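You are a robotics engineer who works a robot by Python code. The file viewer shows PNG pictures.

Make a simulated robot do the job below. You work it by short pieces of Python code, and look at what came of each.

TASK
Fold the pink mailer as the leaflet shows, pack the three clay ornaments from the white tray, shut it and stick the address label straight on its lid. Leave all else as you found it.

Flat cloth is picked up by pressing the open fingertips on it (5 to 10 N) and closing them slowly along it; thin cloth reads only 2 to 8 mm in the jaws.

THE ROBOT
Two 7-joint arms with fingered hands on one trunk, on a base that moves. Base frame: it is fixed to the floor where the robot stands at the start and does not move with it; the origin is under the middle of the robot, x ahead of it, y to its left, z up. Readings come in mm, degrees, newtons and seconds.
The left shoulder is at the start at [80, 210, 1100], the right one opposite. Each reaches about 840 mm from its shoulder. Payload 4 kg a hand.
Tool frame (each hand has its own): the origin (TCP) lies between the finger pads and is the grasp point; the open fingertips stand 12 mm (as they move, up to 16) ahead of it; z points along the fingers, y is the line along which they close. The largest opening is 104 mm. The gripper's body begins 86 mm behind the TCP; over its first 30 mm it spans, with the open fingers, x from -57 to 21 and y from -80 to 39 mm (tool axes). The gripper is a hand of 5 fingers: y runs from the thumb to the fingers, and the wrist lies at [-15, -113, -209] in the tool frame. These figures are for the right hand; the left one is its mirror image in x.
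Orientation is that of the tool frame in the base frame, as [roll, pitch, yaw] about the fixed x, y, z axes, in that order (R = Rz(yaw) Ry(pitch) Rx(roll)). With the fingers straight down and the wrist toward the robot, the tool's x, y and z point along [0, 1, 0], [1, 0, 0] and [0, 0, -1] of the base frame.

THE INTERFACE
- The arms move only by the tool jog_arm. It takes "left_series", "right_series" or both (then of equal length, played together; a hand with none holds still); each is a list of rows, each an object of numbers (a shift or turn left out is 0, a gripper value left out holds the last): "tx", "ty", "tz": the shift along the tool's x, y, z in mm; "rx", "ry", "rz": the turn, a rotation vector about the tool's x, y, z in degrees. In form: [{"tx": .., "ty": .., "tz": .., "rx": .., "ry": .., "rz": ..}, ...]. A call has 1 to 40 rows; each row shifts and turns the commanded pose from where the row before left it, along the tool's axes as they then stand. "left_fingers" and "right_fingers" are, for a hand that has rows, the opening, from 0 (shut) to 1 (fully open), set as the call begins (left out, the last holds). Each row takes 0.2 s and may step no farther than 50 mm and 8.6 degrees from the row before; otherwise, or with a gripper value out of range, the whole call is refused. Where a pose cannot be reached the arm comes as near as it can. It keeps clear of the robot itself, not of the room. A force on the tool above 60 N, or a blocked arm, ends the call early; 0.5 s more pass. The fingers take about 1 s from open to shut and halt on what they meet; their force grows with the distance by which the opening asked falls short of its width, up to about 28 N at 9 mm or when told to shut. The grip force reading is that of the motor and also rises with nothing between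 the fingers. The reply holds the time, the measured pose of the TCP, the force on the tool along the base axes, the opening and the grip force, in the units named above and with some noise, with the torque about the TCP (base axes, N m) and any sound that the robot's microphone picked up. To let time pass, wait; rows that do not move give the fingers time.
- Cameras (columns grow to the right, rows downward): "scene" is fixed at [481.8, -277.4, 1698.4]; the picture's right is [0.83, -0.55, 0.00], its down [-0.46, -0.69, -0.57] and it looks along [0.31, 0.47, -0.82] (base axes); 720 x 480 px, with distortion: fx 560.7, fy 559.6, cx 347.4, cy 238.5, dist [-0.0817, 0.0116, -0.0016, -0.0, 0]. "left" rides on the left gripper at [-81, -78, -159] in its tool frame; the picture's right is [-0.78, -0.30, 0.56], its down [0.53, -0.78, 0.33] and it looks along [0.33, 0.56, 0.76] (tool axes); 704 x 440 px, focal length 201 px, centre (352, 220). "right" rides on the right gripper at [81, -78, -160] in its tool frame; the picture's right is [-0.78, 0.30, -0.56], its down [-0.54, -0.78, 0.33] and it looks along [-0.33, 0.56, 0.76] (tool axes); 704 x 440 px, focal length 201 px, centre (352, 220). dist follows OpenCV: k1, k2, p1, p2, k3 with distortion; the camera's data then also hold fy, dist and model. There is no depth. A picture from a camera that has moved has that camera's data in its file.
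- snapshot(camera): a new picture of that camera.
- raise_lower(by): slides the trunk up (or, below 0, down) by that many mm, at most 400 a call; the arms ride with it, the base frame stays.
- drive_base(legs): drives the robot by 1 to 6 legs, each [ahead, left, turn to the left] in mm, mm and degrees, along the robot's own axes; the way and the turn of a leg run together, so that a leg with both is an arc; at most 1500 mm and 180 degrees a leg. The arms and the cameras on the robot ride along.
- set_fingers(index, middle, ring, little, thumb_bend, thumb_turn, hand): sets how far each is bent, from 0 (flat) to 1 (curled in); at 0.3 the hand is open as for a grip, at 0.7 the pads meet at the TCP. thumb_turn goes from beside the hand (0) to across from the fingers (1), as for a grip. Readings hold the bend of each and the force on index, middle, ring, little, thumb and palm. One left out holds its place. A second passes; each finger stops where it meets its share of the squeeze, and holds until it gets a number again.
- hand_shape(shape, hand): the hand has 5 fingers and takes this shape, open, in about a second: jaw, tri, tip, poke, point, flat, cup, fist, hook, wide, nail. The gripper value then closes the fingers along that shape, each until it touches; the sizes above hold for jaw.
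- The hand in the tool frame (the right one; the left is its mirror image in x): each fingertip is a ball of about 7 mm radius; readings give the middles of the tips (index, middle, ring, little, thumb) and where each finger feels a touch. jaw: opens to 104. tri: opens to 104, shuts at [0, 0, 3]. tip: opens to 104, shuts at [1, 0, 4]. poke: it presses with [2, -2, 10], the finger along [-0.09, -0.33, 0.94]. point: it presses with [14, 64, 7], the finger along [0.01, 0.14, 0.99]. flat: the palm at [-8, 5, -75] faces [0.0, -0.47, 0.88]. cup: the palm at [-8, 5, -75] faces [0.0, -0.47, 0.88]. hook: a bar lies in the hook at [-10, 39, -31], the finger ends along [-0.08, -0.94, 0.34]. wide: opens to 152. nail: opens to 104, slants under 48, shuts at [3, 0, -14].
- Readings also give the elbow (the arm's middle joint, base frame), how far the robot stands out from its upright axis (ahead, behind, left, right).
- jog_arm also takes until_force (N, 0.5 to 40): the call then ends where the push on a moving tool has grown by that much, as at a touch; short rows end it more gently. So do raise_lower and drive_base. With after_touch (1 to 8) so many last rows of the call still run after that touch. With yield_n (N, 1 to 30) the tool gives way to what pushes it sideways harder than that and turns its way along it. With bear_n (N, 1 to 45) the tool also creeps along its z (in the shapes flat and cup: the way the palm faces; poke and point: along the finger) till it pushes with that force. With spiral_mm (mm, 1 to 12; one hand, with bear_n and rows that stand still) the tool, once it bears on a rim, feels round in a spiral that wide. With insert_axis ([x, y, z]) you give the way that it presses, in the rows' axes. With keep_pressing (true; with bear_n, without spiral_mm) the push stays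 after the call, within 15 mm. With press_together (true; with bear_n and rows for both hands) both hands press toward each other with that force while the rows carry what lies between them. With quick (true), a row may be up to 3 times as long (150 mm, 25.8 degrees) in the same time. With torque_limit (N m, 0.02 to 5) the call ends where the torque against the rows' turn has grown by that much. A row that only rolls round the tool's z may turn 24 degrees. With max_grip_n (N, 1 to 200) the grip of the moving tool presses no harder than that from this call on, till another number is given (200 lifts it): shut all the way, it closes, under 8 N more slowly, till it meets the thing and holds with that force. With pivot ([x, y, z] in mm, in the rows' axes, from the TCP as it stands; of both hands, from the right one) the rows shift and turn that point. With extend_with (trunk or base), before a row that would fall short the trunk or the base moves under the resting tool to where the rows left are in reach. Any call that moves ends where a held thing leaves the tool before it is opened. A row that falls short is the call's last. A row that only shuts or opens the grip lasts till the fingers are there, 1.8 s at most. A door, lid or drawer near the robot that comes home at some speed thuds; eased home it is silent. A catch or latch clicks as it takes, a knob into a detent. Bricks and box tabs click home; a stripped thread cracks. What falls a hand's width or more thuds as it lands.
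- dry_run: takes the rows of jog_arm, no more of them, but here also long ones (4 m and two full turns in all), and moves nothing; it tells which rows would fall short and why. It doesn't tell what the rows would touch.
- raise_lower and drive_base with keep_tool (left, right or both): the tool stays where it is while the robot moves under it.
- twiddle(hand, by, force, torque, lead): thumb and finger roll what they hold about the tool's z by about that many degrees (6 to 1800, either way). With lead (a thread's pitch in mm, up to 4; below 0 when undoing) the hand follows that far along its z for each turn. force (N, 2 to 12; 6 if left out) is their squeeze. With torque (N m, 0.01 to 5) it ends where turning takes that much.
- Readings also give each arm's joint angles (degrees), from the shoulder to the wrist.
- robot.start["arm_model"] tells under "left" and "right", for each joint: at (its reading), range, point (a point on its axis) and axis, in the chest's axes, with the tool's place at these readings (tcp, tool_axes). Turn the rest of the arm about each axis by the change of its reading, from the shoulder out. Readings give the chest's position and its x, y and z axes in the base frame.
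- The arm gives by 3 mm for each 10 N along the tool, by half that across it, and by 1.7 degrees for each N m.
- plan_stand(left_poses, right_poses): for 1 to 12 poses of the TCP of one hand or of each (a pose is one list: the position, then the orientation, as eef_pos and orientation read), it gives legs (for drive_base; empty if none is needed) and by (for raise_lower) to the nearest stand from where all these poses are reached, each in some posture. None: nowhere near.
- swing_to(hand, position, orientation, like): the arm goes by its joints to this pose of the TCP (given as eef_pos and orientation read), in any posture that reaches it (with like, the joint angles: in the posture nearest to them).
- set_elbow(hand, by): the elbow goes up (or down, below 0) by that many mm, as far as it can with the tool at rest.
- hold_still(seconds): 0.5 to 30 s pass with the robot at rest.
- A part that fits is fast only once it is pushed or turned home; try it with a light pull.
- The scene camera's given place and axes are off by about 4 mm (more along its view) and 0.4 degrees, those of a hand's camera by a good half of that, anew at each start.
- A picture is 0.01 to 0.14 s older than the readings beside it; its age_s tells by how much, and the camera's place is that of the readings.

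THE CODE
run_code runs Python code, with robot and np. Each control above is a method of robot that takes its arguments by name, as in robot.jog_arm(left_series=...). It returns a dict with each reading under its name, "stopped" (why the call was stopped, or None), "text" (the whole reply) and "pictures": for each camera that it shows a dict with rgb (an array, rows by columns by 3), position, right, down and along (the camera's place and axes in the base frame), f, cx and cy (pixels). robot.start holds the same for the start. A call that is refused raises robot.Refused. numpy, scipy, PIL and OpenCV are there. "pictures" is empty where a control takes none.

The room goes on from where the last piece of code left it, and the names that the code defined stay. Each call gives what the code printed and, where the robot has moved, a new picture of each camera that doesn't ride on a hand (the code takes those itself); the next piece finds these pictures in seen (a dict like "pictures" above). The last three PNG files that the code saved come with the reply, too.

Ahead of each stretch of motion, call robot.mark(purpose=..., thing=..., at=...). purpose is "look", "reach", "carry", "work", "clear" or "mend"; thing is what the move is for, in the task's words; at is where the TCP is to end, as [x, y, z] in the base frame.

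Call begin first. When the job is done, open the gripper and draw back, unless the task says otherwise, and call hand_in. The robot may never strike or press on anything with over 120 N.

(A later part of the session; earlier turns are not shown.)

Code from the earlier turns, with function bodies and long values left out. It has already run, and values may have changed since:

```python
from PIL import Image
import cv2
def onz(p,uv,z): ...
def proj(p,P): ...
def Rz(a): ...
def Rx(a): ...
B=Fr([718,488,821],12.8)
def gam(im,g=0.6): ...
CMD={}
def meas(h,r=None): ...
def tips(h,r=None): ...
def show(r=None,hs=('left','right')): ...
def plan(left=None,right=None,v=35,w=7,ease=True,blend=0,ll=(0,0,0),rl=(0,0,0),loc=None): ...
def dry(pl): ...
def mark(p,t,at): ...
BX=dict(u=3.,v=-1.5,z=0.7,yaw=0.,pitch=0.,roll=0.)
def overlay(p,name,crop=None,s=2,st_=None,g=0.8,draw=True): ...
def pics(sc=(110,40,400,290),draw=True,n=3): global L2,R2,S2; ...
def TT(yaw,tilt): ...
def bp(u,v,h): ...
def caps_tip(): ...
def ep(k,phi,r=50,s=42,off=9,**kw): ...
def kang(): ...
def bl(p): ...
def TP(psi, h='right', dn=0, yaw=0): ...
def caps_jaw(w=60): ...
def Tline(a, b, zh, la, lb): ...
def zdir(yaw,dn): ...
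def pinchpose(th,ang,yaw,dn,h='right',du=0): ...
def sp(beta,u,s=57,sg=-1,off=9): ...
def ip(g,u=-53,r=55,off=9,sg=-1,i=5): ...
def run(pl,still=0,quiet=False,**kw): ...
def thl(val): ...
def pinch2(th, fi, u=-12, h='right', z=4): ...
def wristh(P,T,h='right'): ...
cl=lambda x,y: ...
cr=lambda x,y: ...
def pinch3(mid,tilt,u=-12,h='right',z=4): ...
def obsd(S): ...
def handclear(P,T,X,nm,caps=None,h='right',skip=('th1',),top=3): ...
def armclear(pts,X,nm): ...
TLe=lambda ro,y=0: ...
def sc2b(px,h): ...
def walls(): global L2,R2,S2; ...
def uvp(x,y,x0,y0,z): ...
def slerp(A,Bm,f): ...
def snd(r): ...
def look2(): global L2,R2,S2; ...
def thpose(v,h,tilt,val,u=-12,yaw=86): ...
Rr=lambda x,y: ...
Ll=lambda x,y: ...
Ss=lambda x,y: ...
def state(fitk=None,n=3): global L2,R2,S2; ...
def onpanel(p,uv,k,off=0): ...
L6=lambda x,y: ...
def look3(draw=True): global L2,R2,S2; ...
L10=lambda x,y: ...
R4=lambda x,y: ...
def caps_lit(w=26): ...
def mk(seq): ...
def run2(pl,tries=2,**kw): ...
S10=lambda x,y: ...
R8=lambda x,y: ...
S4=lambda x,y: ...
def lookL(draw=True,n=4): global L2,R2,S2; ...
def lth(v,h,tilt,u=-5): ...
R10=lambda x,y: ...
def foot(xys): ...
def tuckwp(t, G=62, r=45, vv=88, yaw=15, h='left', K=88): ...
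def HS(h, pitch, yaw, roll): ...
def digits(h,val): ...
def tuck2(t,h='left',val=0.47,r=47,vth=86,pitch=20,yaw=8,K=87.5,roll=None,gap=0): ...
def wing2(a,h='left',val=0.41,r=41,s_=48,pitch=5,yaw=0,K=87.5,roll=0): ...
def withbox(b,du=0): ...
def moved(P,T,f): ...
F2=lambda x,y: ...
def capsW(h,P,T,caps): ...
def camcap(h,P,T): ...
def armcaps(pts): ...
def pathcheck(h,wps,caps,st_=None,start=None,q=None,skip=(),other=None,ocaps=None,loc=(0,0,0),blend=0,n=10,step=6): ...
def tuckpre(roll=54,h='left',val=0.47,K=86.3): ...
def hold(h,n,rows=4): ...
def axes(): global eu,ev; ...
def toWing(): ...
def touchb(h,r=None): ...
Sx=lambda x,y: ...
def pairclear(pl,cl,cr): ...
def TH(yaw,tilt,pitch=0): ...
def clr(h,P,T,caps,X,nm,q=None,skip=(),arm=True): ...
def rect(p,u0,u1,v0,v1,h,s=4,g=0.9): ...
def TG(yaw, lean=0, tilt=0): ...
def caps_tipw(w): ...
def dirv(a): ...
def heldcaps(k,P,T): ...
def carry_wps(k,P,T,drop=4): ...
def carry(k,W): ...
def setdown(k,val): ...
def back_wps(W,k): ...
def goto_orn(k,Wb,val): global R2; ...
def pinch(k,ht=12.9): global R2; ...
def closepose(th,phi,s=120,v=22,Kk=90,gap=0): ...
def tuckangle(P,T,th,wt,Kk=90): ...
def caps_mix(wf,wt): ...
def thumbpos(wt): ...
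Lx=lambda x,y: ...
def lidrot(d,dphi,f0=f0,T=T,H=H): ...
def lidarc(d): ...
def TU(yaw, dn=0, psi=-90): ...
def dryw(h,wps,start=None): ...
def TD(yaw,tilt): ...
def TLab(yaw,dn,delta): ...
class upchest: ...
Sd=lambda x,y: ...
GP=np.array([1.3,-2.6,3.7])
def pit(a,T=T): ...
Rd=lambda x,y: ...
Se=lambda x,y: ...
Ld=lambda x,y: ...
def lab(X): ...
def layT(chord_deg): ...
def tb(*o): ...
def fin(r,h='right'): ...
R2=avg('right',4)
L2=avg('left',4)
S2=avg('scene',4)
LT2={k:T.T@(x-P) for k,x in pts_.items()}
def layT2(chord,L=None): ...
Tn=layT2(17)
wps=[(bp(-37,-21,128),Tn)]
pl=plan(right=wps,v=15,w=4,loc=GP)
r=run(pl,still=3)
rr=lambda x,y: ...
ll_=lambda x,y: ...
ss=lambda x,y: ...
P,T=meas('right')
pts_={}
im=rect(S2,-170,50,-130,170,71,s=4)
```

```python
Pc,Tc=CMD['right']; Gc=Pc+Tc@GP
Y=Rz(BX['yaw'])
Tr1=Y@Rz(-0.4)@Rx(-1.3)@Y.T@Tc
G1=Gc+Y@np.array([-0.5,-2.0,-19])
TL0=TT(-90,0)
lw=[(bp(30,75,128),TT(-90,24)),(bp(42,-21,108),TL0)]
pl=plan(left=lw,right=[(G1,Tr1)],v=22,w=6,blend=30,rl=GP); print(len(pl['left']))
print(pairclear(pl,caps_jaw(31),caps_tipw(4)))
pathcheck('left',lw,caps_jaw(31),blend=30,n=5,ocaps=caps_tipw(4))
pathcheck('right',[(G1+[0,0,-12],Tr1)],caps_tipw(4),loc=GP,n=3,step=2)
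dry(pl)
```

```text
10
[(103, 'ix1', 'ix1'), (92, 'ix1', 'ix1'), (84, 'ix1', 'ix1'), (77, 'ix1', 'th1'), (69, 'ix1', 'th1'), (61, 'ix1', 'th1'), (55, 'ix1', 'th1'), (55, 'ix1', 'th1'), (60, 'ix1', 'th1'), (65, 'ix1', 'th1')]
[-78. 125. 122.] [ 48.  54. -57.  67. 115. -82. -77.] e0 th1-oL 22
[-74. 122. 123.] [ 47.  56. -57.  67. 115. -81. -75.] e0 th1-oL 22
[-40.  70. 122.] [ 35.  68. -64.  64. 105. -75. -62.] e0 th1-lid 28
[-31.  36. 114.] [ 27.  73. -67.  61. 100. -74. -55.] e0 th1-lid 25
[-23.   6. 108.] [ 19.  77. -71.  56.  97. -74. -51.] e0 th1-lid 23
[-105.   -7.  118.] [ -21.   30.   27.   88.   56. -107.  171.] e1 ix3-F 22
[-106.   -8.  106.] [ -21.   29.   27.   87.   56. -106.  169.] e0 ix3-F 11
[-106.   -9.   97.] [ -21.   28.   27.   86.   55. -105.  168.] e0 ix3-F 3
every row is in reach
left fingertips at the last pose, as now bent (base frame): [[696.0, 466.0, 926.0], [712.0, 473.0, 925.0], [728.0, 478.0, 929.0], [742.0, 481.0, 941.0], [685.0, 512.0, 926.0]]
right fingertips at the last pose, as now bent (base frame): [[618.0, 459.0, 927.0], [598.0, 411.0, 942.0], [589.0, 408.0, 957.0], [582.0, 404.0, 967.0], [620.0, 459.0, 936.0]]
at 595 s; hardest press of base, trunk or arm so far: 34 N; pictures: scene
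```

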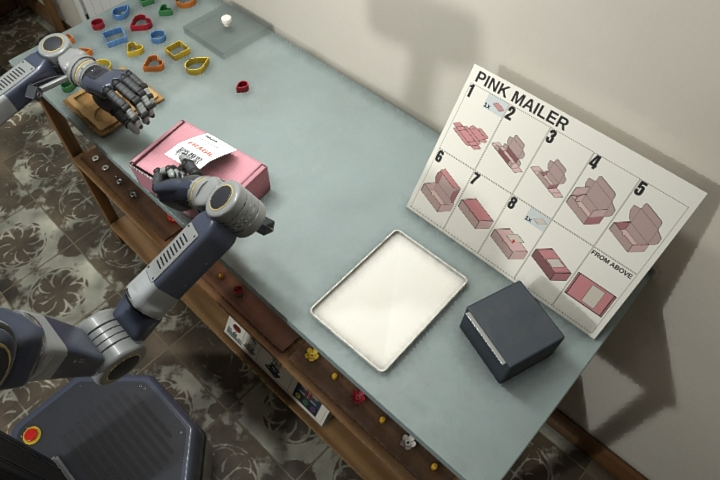

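```python
lw=[(bp(32,75,130),TT(-90,24)),(bp(42,-21,110),TL0)]
pl=plan(left=lw,right=[(G1,Tr1)],v=20,w=6,blend=30,rl=GP)
mark('carry','address label',pl['right'][-1][0])
r=run(pl,still=3,left_fingers=0.45); fin(r)
pics(draw=False,n=4)
overlay(S2,'s.png',(160,115,260,195),12,g=1.3,draw=False)
overlay(L2,'l.png',(280,130,500,330),6,g=1.0,draw=False)
overlay(R2,'r.png',(190,215,375,305),7,g=0.9,draw=False)
print(bl(tips('left')))
```

```text
t 598.6 stopped: None | base [123.4, 329.2, 13.0] chest z 1159.0
  TEXT ['right_touch: [[0.4, -2.1, 3.3], -, -, -, [-0.1, -1.3, 2.9]]', "left joints allow a turn about the tool's z of: [40.0, -180.0]", "right joints allow a turn about the tool's z of: [10.0, -150.0]", 'hardest press of base, trunk or arm so far: 34 N']
  left P [-23.73   7.95 109.3 ] cmd-P [ 0.91 -1.46  0.7 ] dang 0.2 F [-0.69 -0.77  0.4 ] w 43.8 ff [0.0, 0.0, 0.1, 0.0, 0.0, 0.0] 
     q [19.2, 77.1, -70.0, 57.3, 95.5, -74.1, -49.6] idx [-24.95 -22.05 104.79] thumb [-27.41  39.76 106.2 ]
  right P [-105.88   -8.35  108.7 ] cmd-P [ 0.27 -0.19  0.04] dang 0.4 F [-0.61  0.04  0.1 ] w 0.0 ff [4.0, 0.1, 0.0, 0.0, 3.5, 0.1] 
     q [-19.1, 28.3, 24.5, 88.0, 57.0, -105.5, 170.0] idx [-103.82   -7.18  105.62] thumb [-102.03   -6.57  115.52]
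None 598.6 [[3.0, 0.9, 2.3], [-4.2, -6.1, 3.1]] [0.4, -2.1, 3.3] [-0.1, -1.3, 2.9] [0.71, 0.95, 0.96, 0.97, 0.7, 1.0] 0.9 [4.0, 0.1, 0.0, 0.0, 3.5, 0.1]
[[ 35.78 -48.94 104.79]
 [ 52.38 -49.1  105.12]
 [ 68.58 -50.16 109.15]
 [ 84.36 -52.53 121.28]
 [ 42.24  12.58 106.2 ]]
at 599 s; hardest press of base, trunk or arm so far: 34 N; pictures: scene, s.png, l.png, r.png
```

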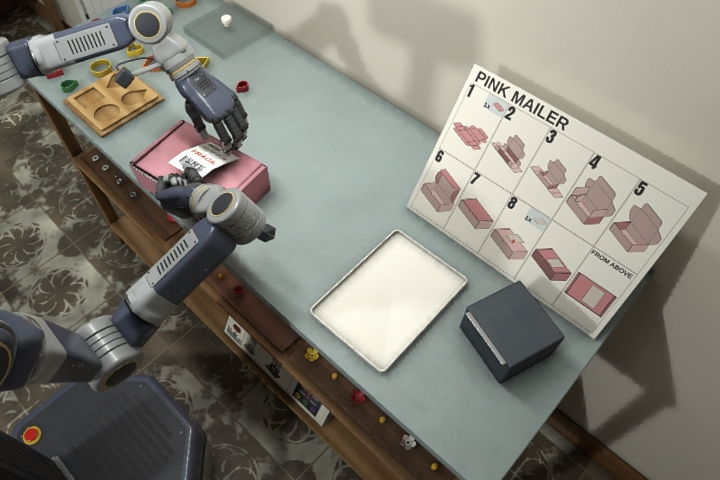

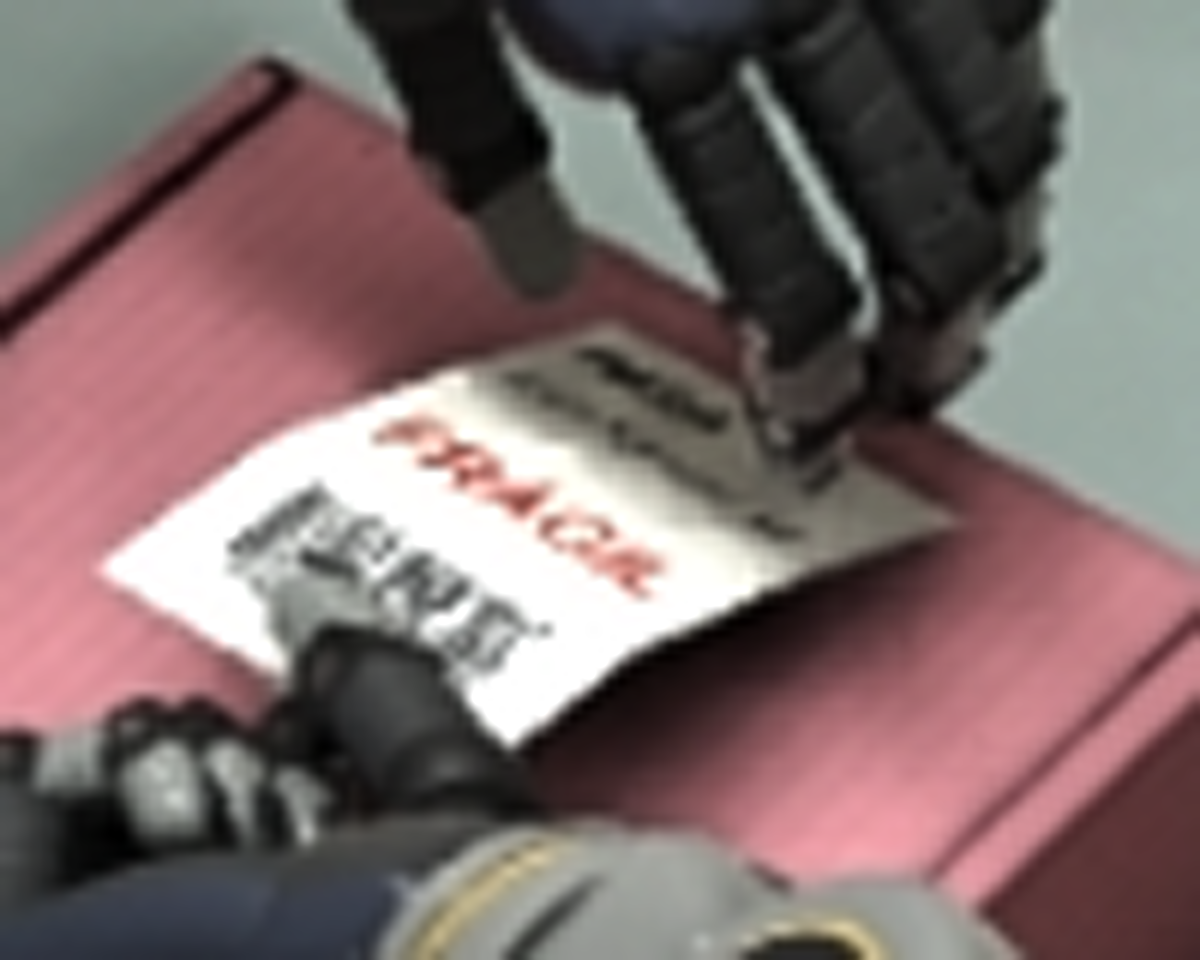

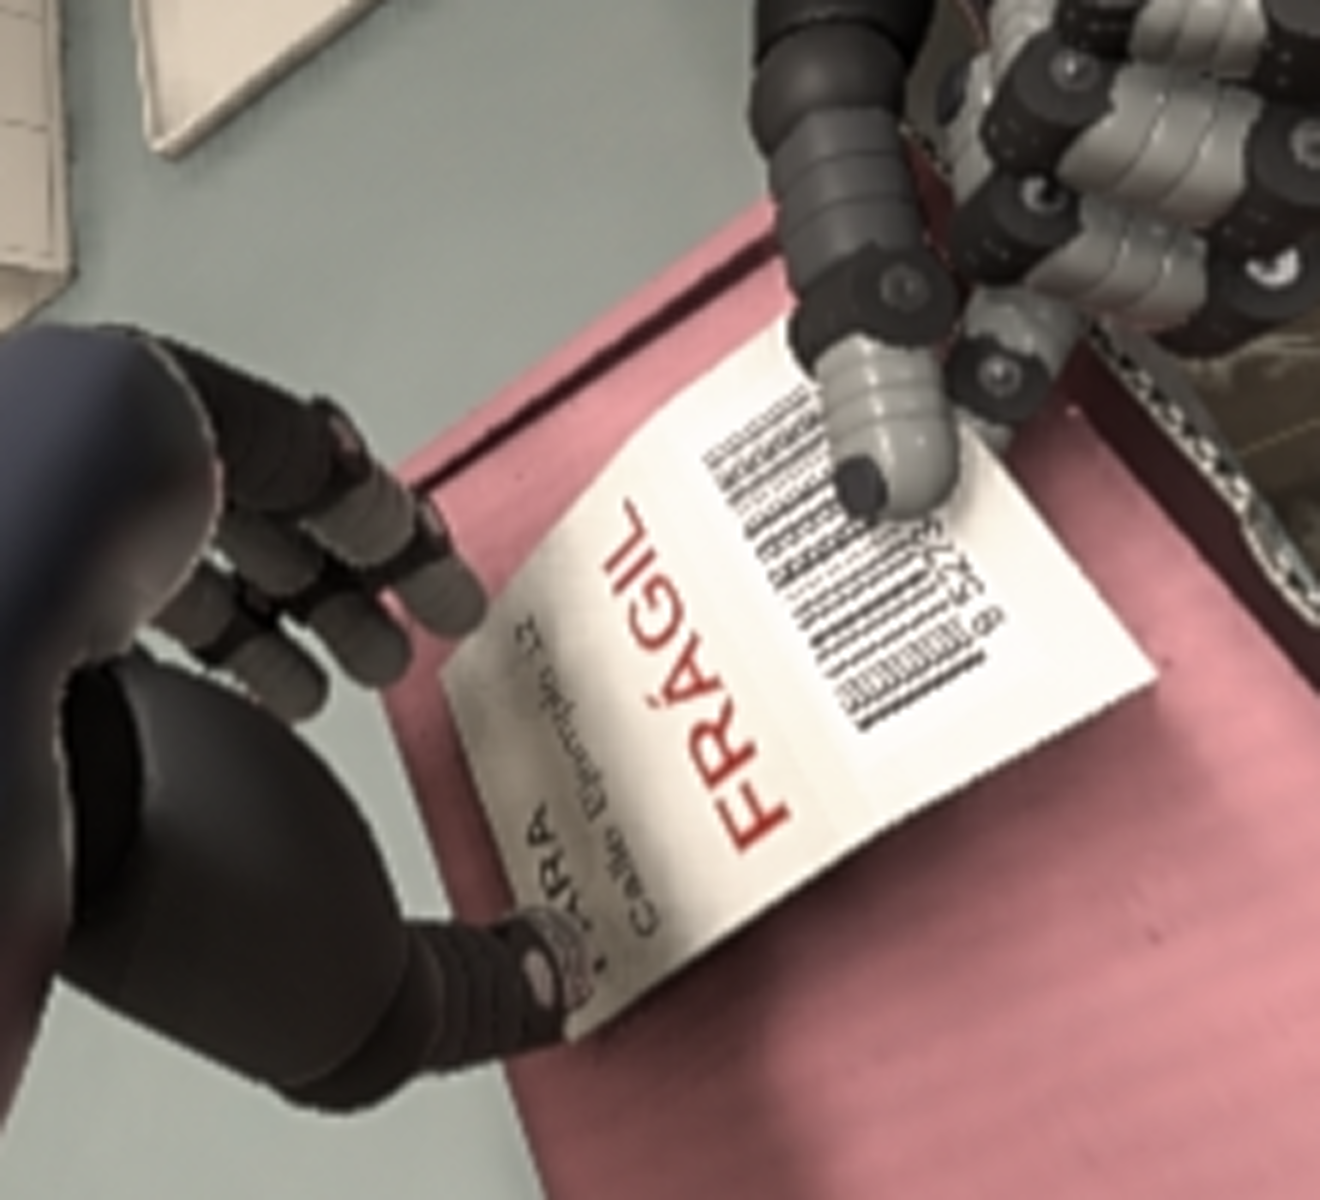

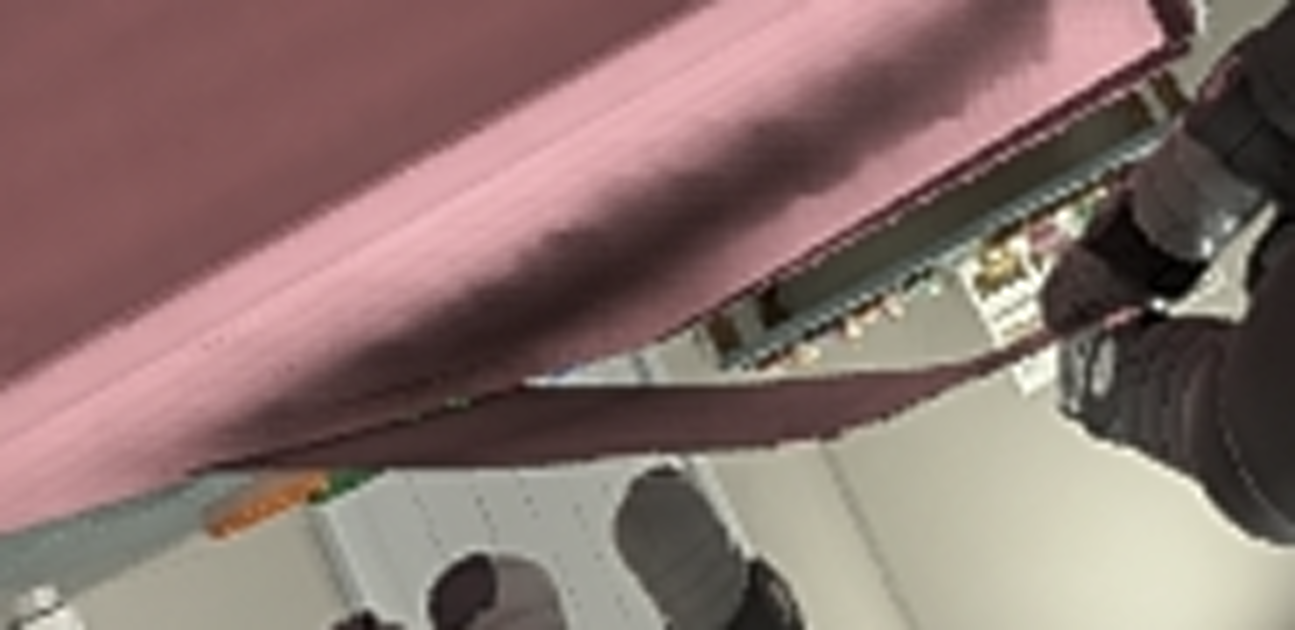

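```python
rr=lambda x,y:(R2,uvp(x,y,190,215,7)); ll_=lambda x,y:(L2,uvp(x,y,280,130,6)); ss=lambda x,y:(S2,uvp(x,y,160,115,12))
P,T=meas('right')
pts_={}
for k,o in {'FR':(rr(195,468),ss(962,522),ll_(440,668)),'FL':(rr(525,385),ss(610,320),ll_(572,1045)),'NL':(ll_(1160,678),ss(100,572)),'bendR':(ll_(635,432),ss(620,665)),'bendL':(ll_(880,832),ss(270,440))}.items():
    X,e=tb(*o); pts_[k]=X; print(k,X.round(1),bl(X).round(1),e)
print('grip',bl(P+T@GP))
for a,b in (('FR','FL'),('NL','FL'),('bendR','FR')):
    d=bl(pts_[b])-bl(pts_[a]); print(a,b,d.round(1),np.linalg.norm(d).round(1),np.degrees(np.arctan2(d[1],d[0])).round(1))
def onh(o,h): return bl(B.l(onz(o[0],o[1],821+h)))
print('back edge L cam',onh(ll_(385,700),71),onh(ll_(548,1195),71))
print('back edge scene',onh(ss(305,80),71),onh(ss(1195,575),71))
print('right gap L cam',onh(ll_(425,490),72),onh(ll_(775,240),72))
im=rect(L2,-170,50,-130,170,73,s=4); Image.fromarray(im).save('l.png')
```

```text
FR [ -2.5 -29.2  73.8] [ 57.  -59.2  73.8] [np.float64(0.7), np.float64(1.0), np.float64(0.6)]
FL [-14.2  46.7  75.7] [56.3 17.6 75.7] [np.float64(0.3), np.float64(0.5), np.float64(0.4)]
NL [-118.4   30.4  109.3] [-49.2  16.4 109.3] [np.float64(0.4), np.float64(0.4)]
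bendR [-68.7 -37.9 102.9] [ -9.8 -58.4 102.9] [np.float64(3.3), np.float64(3.3)]
bendL [-81.4  36.5 106.4] [-11.7  17.2 106.4] [np.float64(0.8), np.float64(0.8)]
grip [-37.74 -22.79 109.  ]
FR FL [-0.6 76.8  1.9] 76.8 90.5
NL FL [105.5   1.2 -33.6] 110.7 0.6
bendR FR [ 66.8  -0.9 -29.1] 72.8 -0.7
back edge L cam [ 72.45 -60.8   71.  ] [71.6  36.39 71.  ]
back edge scene [ 71.36 104.78  71.  ] [ 72.14 -96.71  71.  ]
right gap L cam [  46.2  -100.07   72.  ] [ -42.92 -101.02   72.  ]
at 599 s; hardest press of base, trunk or arm so far: 34 N; pictures: l.png
```

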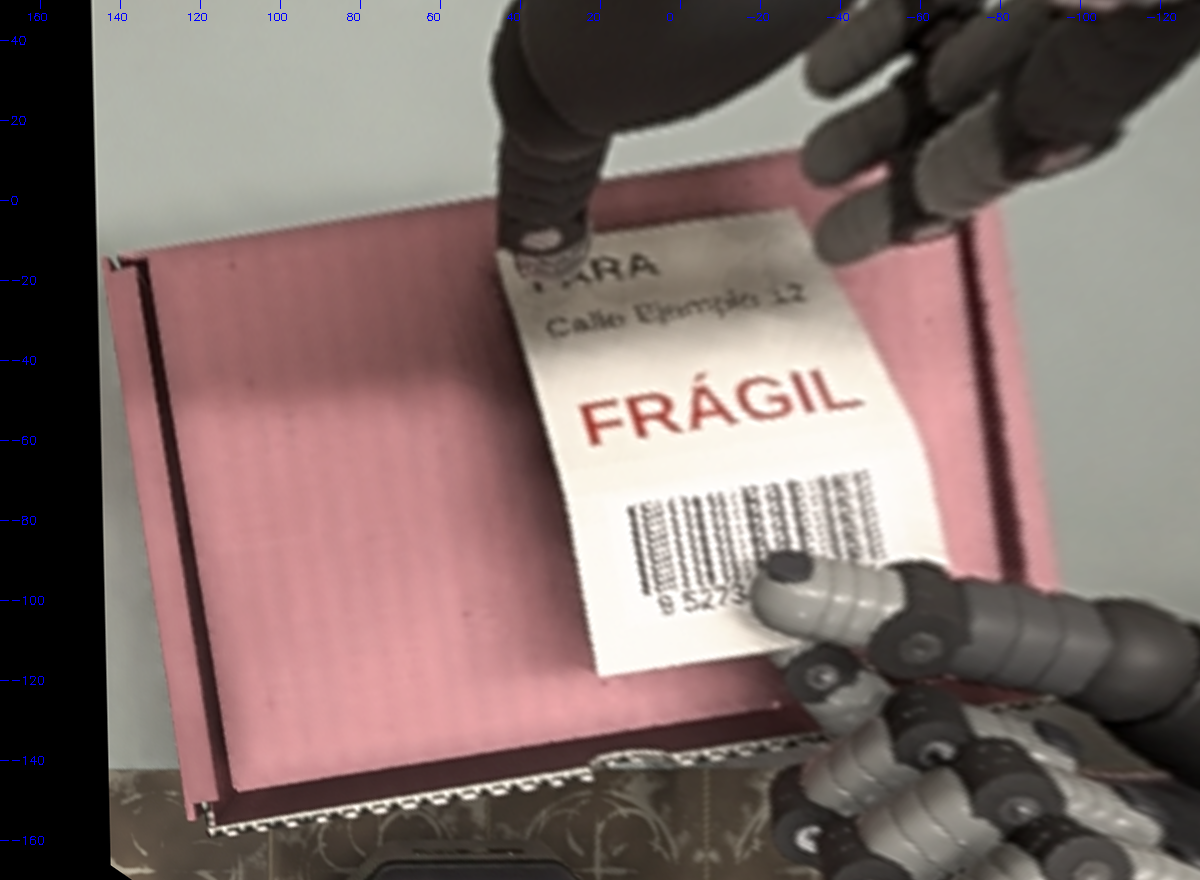

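```python
Pc,Tc=CMD['right']; Gc=Pc+Tc@GP
G2=Gc+Y@np.array([-0.8,0,-7.5]); Tr2=Y@Rx(-0.8)@Y.T@Tc
TL1=TT(-90,1.2)
pl=plan(left=[(bp(43,-23,101),TL1)],right=[(G2,Tr2)],v=3,w=2,rl=GP); print(len(pl['left']))
mark('work','address label',bp(43,-23,83))
r=run(pl,quiet=True,until_force=4)
if not r['stopped']:
    pl=plan(left=[(bp(43,-23,80),TL1)],v=3,w=2,ease=False)
    r=run(pl,until_force=3)
    r=hold('left',7,rows=4)
show(r,['left','right']); fin(r); print(bl(tips('left')))
pics(draw=False,n=3)
overlay(S2,'s.png',(160,115,260,195),12,g=1.3,draw=False)
overlay(L2,'l.png',(280,110,520,330),5,g=1.0,draw=False)
overlay(R2,'r.png',(190,195,375,305),7,g=0.9,draw=False)
```

```text
5
t 602.1 stopped: stopped in row 7 (left hand): the force on the tool changed by as much as was asked; the commanded pose now lies on the row's line, as far along as the tool got | base [123.4, 329.2, 13.0] chest z 1159.0
  TEXT ['right_touch: [[0.0, -1.8, 2.7], -, -, -, [-1.1, -2.5, 3.0]]', "left joints allow a turn about the tool's z of: [40.0, -180.0]", 'hardest press of base, trunk or arm so far: 34 N', "stopped in row 7 (left hand): the force on the tool changed by as much as was asked; the commanded pose now lies on the row's line, as far along as the tool got"]
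  left P [-22.3    4.76  83.6 ] cmd-P [ 0.76 -0.1  -3.6 ] dang 0.3 F [ 0.13 -0.34  0.5 ] w 44.2 ff [0.0, 0.0, 0.0, 0.0, 0.1, 0.1] 
     q [19.4, 73.6, -69.9, 56.9, 94.2, -71.9, -51.9] idx [-23.5  -25.32  79.65] thumb [-26.8   36.68  79.98]
!! stopped: stopped in row 7 (left hand): the force on the tool changed by as much as was asked; the commanded pose now lies on the row's line, as far along as the tool got
hold left [-0.56  1.15  6.  ] None
t 603.0 stopped: None | base [123.4, 329.2, 13.0] chest z 1160.1
  TEXT ['left_still pressing with: 7', 'left_touch: [-, -, -, -, [-3.4, -36.0, 12.4]]', 'right_touch: [[0.1, -1.9, 4.1], -, -, -, [-0.5, -2.4, 2.3]]', "left joints allow a turn about the tool's z of: [40.0, -180.0]", 'hardest press of base, trunk or arm so far: 34 N']
  left P [-21.43   4.97  82.  ] cmd-P [ 0.22 -0.45 -1.8 ] dang 0.0 F [-0.56  1.15  6.  ] w 46.1 ff [0.0, 0.0, 0.0, 0.0, 6.6, 0.0] 
     q [19.2, 73.6, -69.9, 56.7, 94.0, -71.9, -51.9] idx [-22.64 -25.09  77.94] thumb [-25.93  36.91  78.49]
  right P [-108.23   -9.66   99.5 ] cmd-P [1.83 1.01 1.75] dang 0.2 F [ 1.05  0.58 -0.6 ] w 0.0 ff [3.9, 0.0, 0.0, 0.0, 3.6, 0.1] 
     q [-19.0, 27.7, 24.1, 87.8, 56.0, -105.3, 169.4] idx [-106.18   -8.55   96.39] thumb [-103.82   -7.74  106.33]
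None 603.0 [[3.0, 0.9, 2.3], [-4.0, -6.5, 3.4]] [0.1, -1.9, 4.1] [-0.5, -2.4, 2.3] [0.71, 0.95, 0.96, 0.97, 0.7, 1.0] 1.0 [3.9, 0.0, 0.0, 0.0, 3.6, 0.1]
[[ 37.63 -52.29  77.94]
 [ 54.23 -52.44  78.31]
 [ 70.42 -53.44  82.38]
 [ 86.18 -55.62  94.57]
 [ 43.29   9.54  78.49]]
at 603 s; hardest press of base, trunk or arm so far: 34 N; pictures: scene, s.png, l.png, r.png
```

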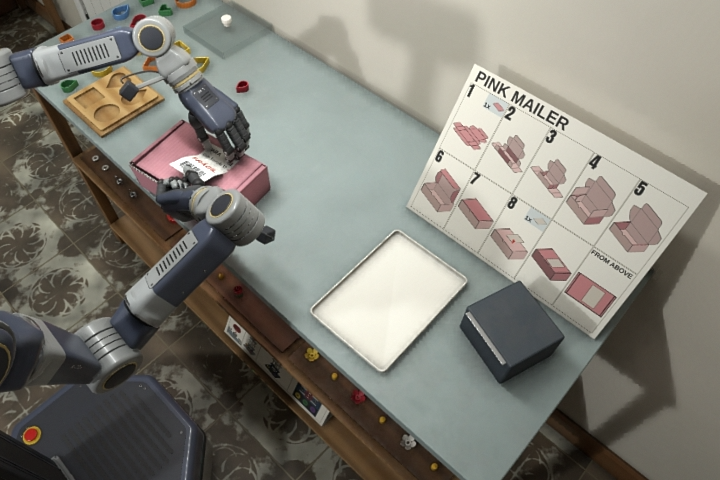

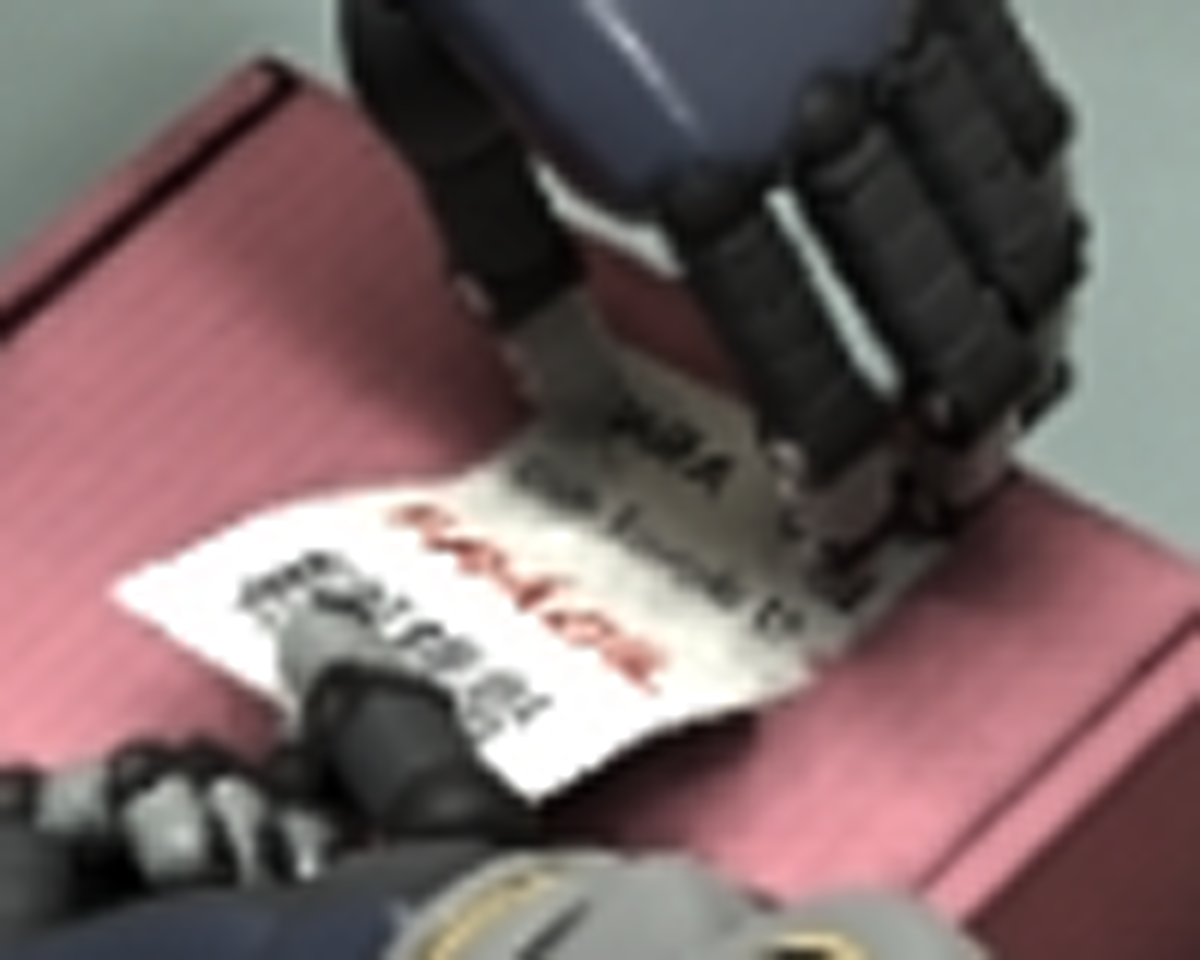

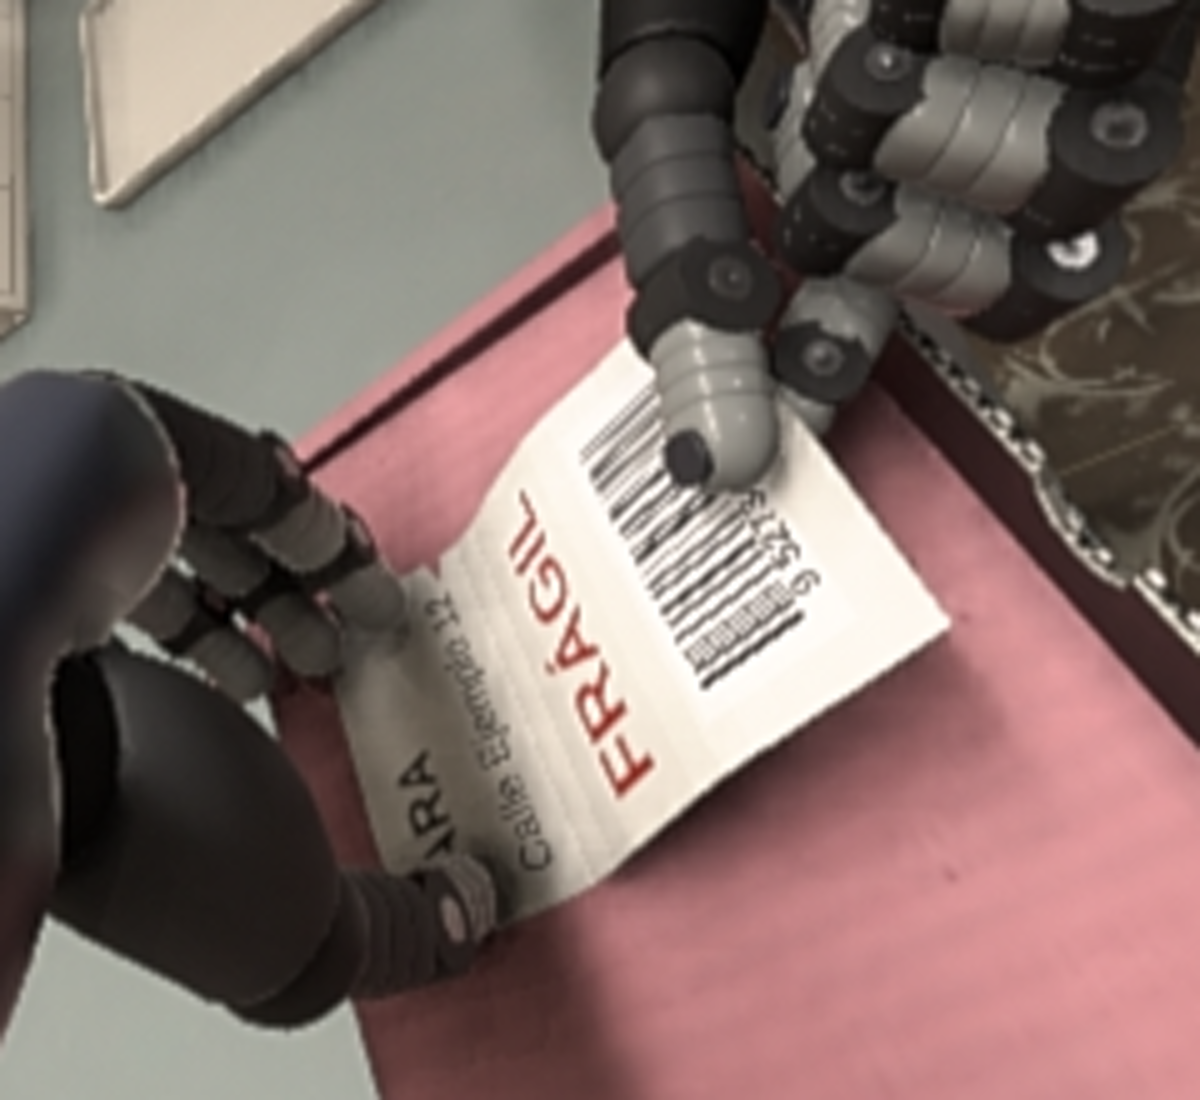

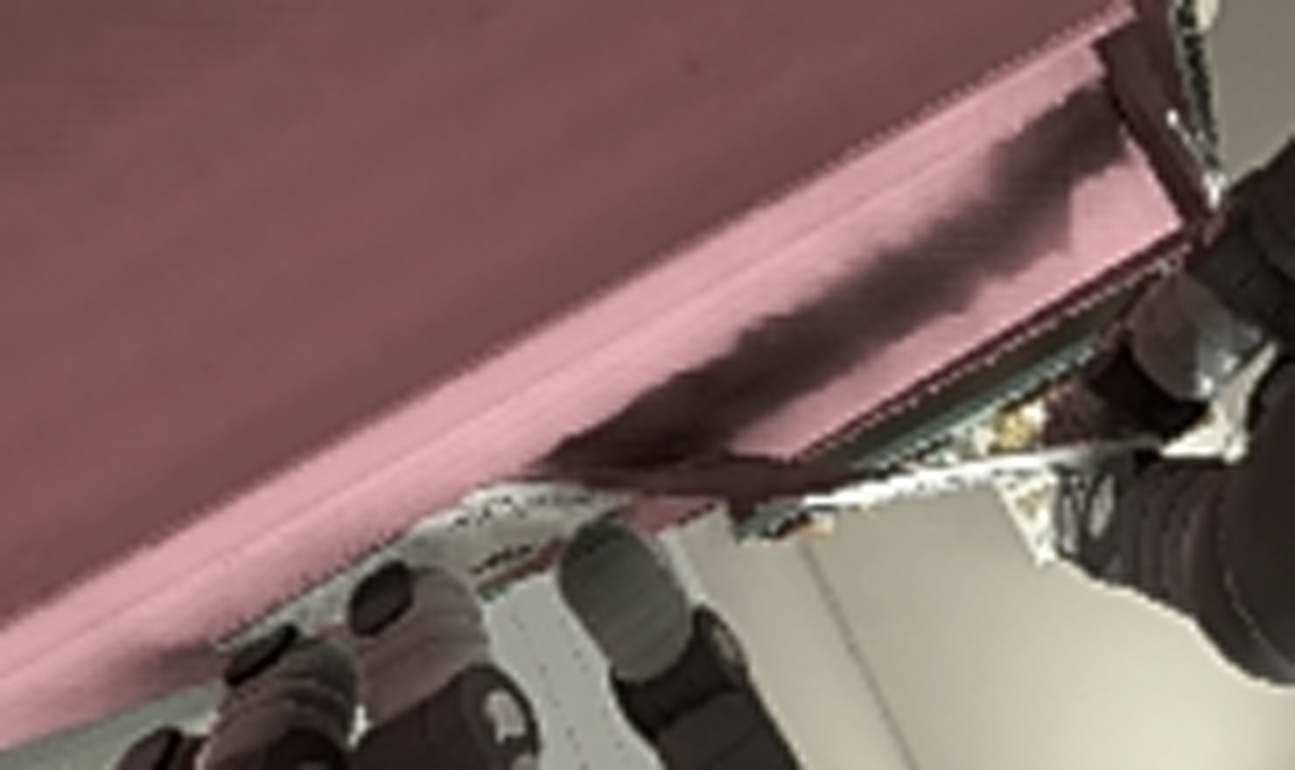

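```python
def rectb(p,u0,u1,v0,v1,h,s=4,g=0.9,grid=20):
    us=np.linspace(u1,u0,int((u1-u0)*s)); vs=np.linspace(v1,v0,int((v1-v0)*s))
    U,V=np.meshgrid(us,vs,indexing='ij'); H=h(U) if callable(h) else np.full(U.shape,h)
    X=(Rz(BX['yaw'])@np.c_[U.ravel(),V.ravel(),H.ravel()].T).T+[BX['u'],BX['v'],0]
    uv=proj(p,B.w(X)).reshape(len(us),len(vs),2).astype(np.float32)
    im=cv2.remap(gam(p['rgb'],g),uv[...,0],uv[...,1],cv2.INTER_CUBIC).copy()
    for u in range(int(np.ceil(u0/grid))*grid,int(u1),grid):
        y=int((u1-u)*s); im[y,::6]=(0,0,255); cv2.putText(im,str(u),(10,y+4),0,0.4,(0,0,255),1)
    for v in range(int(np.ceil(v0/grid))*grid,int(v1),grid):
        x=min(int((v1-v)*s),im.shape[1]-1); im[::6,x]=(0,0,255); cv2.putText(im,str(v),(x-14,20),0,0.35,(0,0,255),1)
    return im
hl=lambda U:69.6+U*3/140
Image.fromarray(rectb(L2,-90,90,-125,125,hl,s=5)).save('l.png')
Image.fromarray(rectb(S2,-90,90,-125,125,hl,s=5)).save('s.png')
```

```text
at 603 s; hardest press of base, trunk or arm so far: 34 N; pictures: l.png, s.png
```

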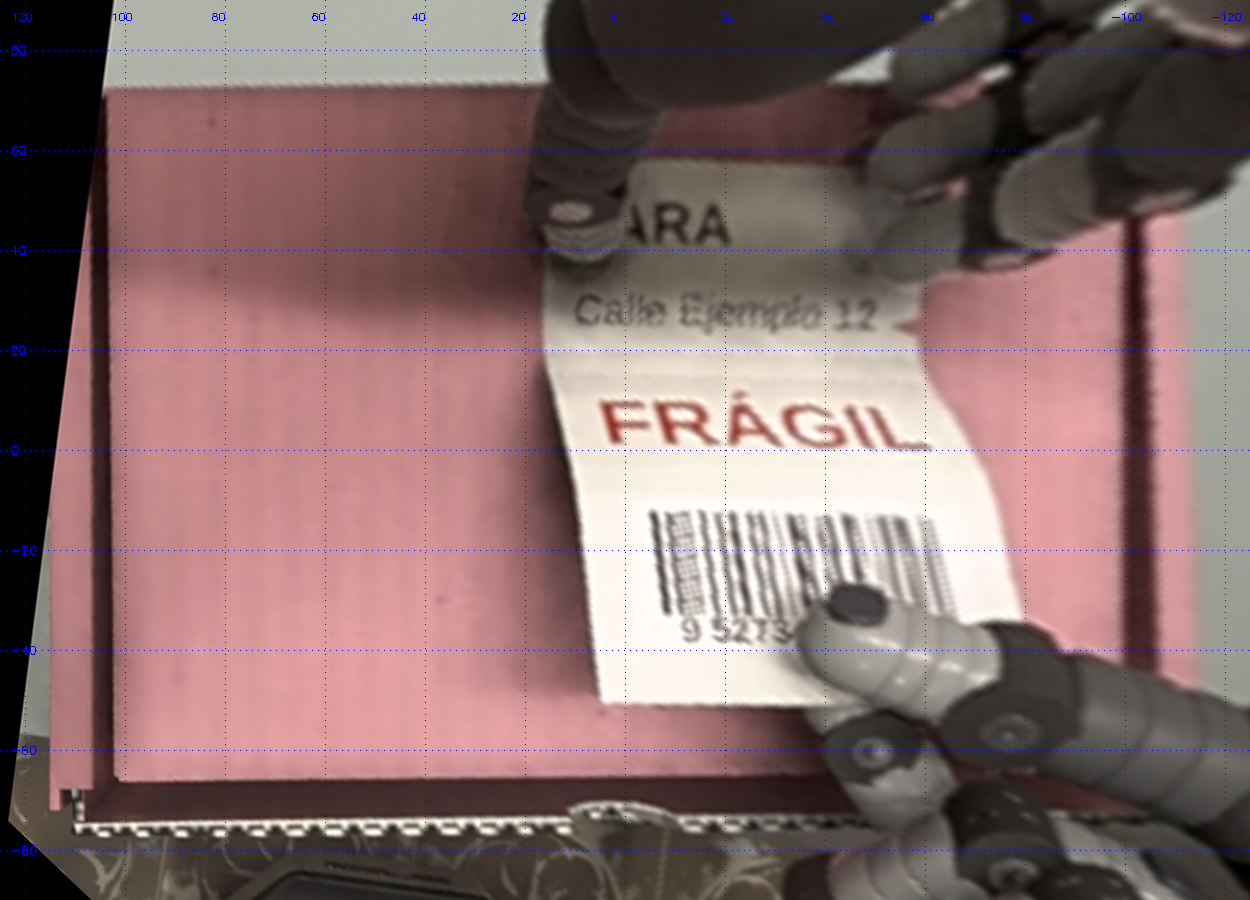

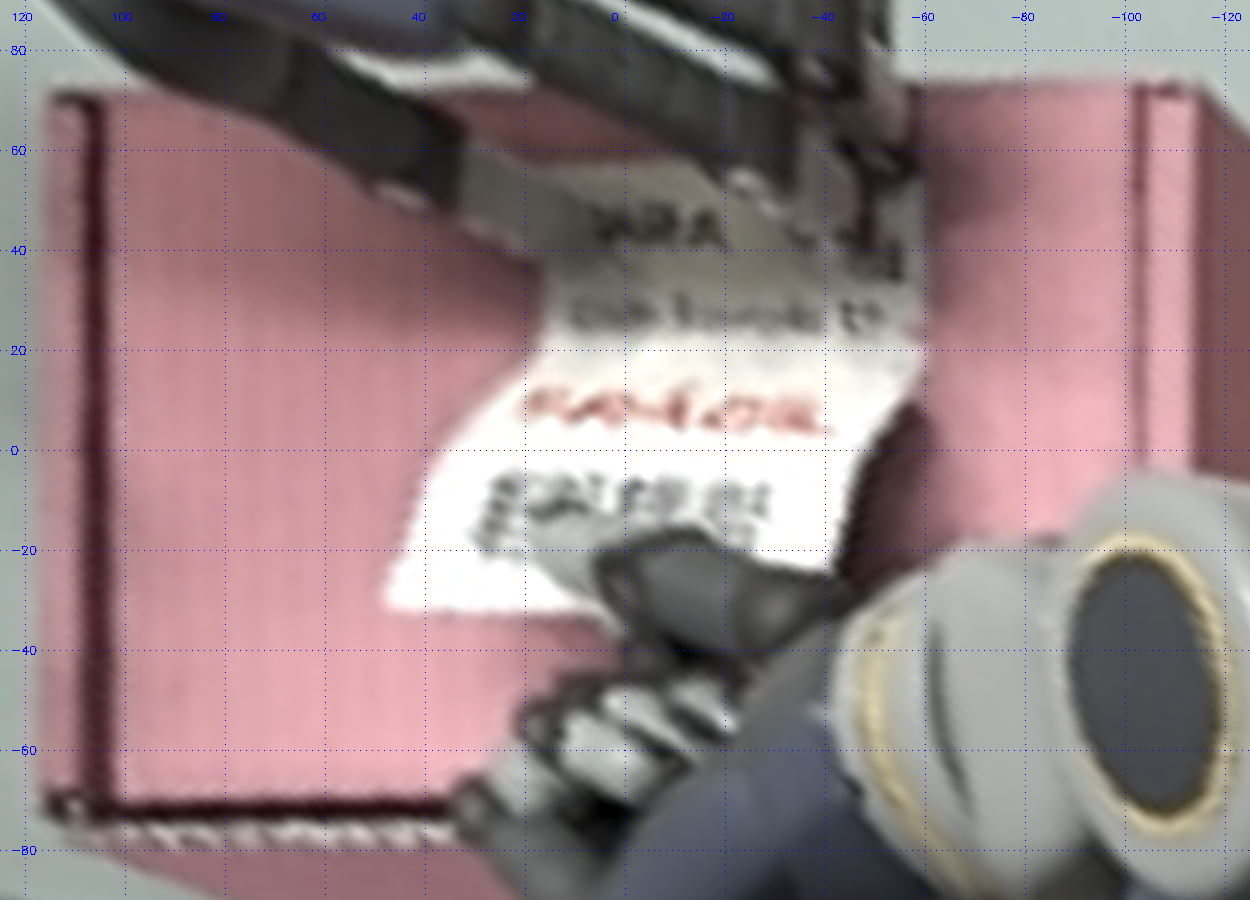

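```python
Pl,Tl=CMD['left']
piv=Tl.T@(tips('left')[4]-[0,0,8]-meas('left')[0])
pl=plan(left=[(Pl+Tl@piv,TT(-90,-2.0))],v=3,w=1.2,ease=False,ll=piv); print(len(pl['left']))
mark('work','address label',pl['left'][-1][0])
r=run(pl,still=3,bear_n=11,keep_pressing=True,insert_axis=[float(x) for x in Tl.T@np.array([0,0,-1.])])
print(r['left_touch'])
Pc,Tc=CMD['right']
wr=[(Pc+Y@np.array([-18,-4,3.]),Tc),(Pc+Y@np.array([-45,-18,14.]),Tc)]
pathcheck('right',wr,caps_tipw(14),n=4,step=3,blend=8,ocaps=caps_jaw(31))
```

```text
3
t 604.4 stopped: None | base [123.4, 329.2, 13.0] chest z 1159.6
  TEXT ['left_still pressing with: 11', 'left_touch: [[-8.5, 32.0, 12.2], [11.8, 27.5, 10.7], -, -, -]', 'right_touch: [[-0.7, -2.3, 3.4], -, -, -, [-0.2, -1.7, 2.5]]', "left joints allow a turn about the tool's z of: [40.0, -180.0]", 'hardest press of base, trunk or arm so far: 34 N']
  left P [-21.73   4.12  82.4 ] cmd-P [ 0.56 -0.14 -3.84] dang 1.0 F [-0.55  0.74 11.2 ] w 46.2 ff [6.6, 5.1, 0.0, 0.0, 0.1, 0.0] 
     q [17.5, 74.6, -70.2, 54.7, 93.6, -73.1, -51.7] idx [-23.79 -25.88  77.86] thumb [-25.81  34.51  79.49]
[[-8.5, 32.0, 12.2], [11.8, 27.5, 10.7], None, None, None]
[-106.   -9.  101.] [ -19.   28.   24.   87.   56. -105.  169.] e0 ix2-F 5
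[-120.  -14.  104.] [ -19.   26.   24.   90.   57. -106.  171.] e0 ix2-F 11
[-132.  -21.  108.] [ -19.   25.   25.   94.   58. -108.  172.] e0 ix1-F 20
[-143.  -29.  113.] [ -22.   24.   30.   97.   58. -111.  172.] e0 ix1-F 29
at 604 s; hardest press of base, trunk or arm so far: 34 N; pictures: scene
```

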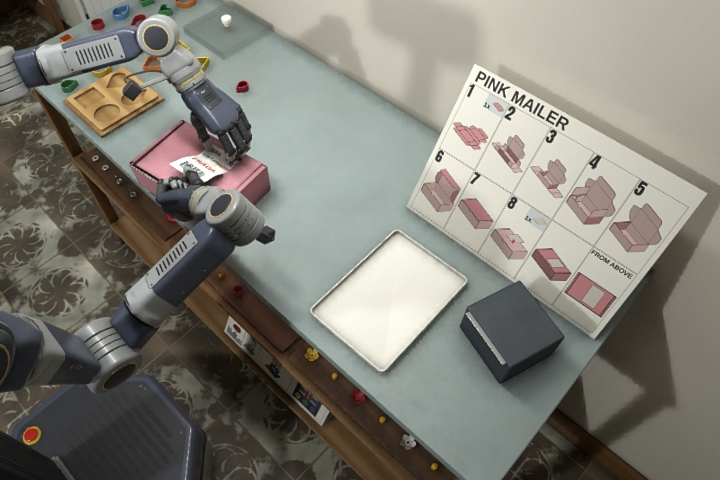

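```python
wr=[(Pc+Y@np.array([-18,-4,2.]),Tc),(Pc+Y@np.array([-45,-22,12.]),Tc)]
pl=plan(right=wr,v=10,w=5,blend=8)
pl['right']=[CMD['right']]*2+pl['right']
mark('clear','address label',pl['right'][-1][0])
r=run(pl,right_fingers=0.14); fin(r)
print(r['left_finger forces'])
pics(draw=False,n=3)
overlay(S2,'s.png',(140,115,280,215),8,g=1.3,draw=False)
overlay(L2,'l.png',(280,110,560,330),5,g=1.0,draw=False)
overlay(R2,'r.png',(100,150,400,305),4,g=0.9,draw=False)
```

```text
t 607.7 stopped: None | base [123.4, 329.1, 13.0] chest z 1159.5
  TEXT ['left_still pressing with: 11', 'left_touch: [-, [14.9, 31.1, 12.0], -, -, -]', 'right_touch: [[-2.4, 8.9, 4.7], -, -, -, -]', "right joints allow a turn about the tool's z of: [0.0, -360.0]", 'hardest press of base, trunk or arm so far: 34 N']
  right P [-147.31  -36.78  112.2 ] cmd-P [-0.46 -0.12  1.05] dang 0.2 F [ 0.08 -0.12 -0.1 ] w 15.9 ff [0.3, 0.1, 0.0, 0.0, 0.0, 0.2] 
     q [-17.9, 22.2, 26.3, 98.2, 60.0, -110.8, 172.7] idx [-155.1   -28.66  103.2 ] thumb [-135.47  -40.48  121.  ]
None 607.7 [[0.2, 14.0, 3.4], [0.2, -15.0, 2.5]] [-2.4, 8.9, 4.7] None [0.65, 0.93, 0.95, 0.96, 0.64, 1.0] 0.0 [0.3, 0.1, 0.0, 0.0, 0.0, 0.2]
[0.1, 11.0, 0.0, 0.1, 0.0, 0.0]
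at 608 s; hardest press of base, trunk or arm so far: 34 N; pictures: scene, s.png, l.png, r.png
```

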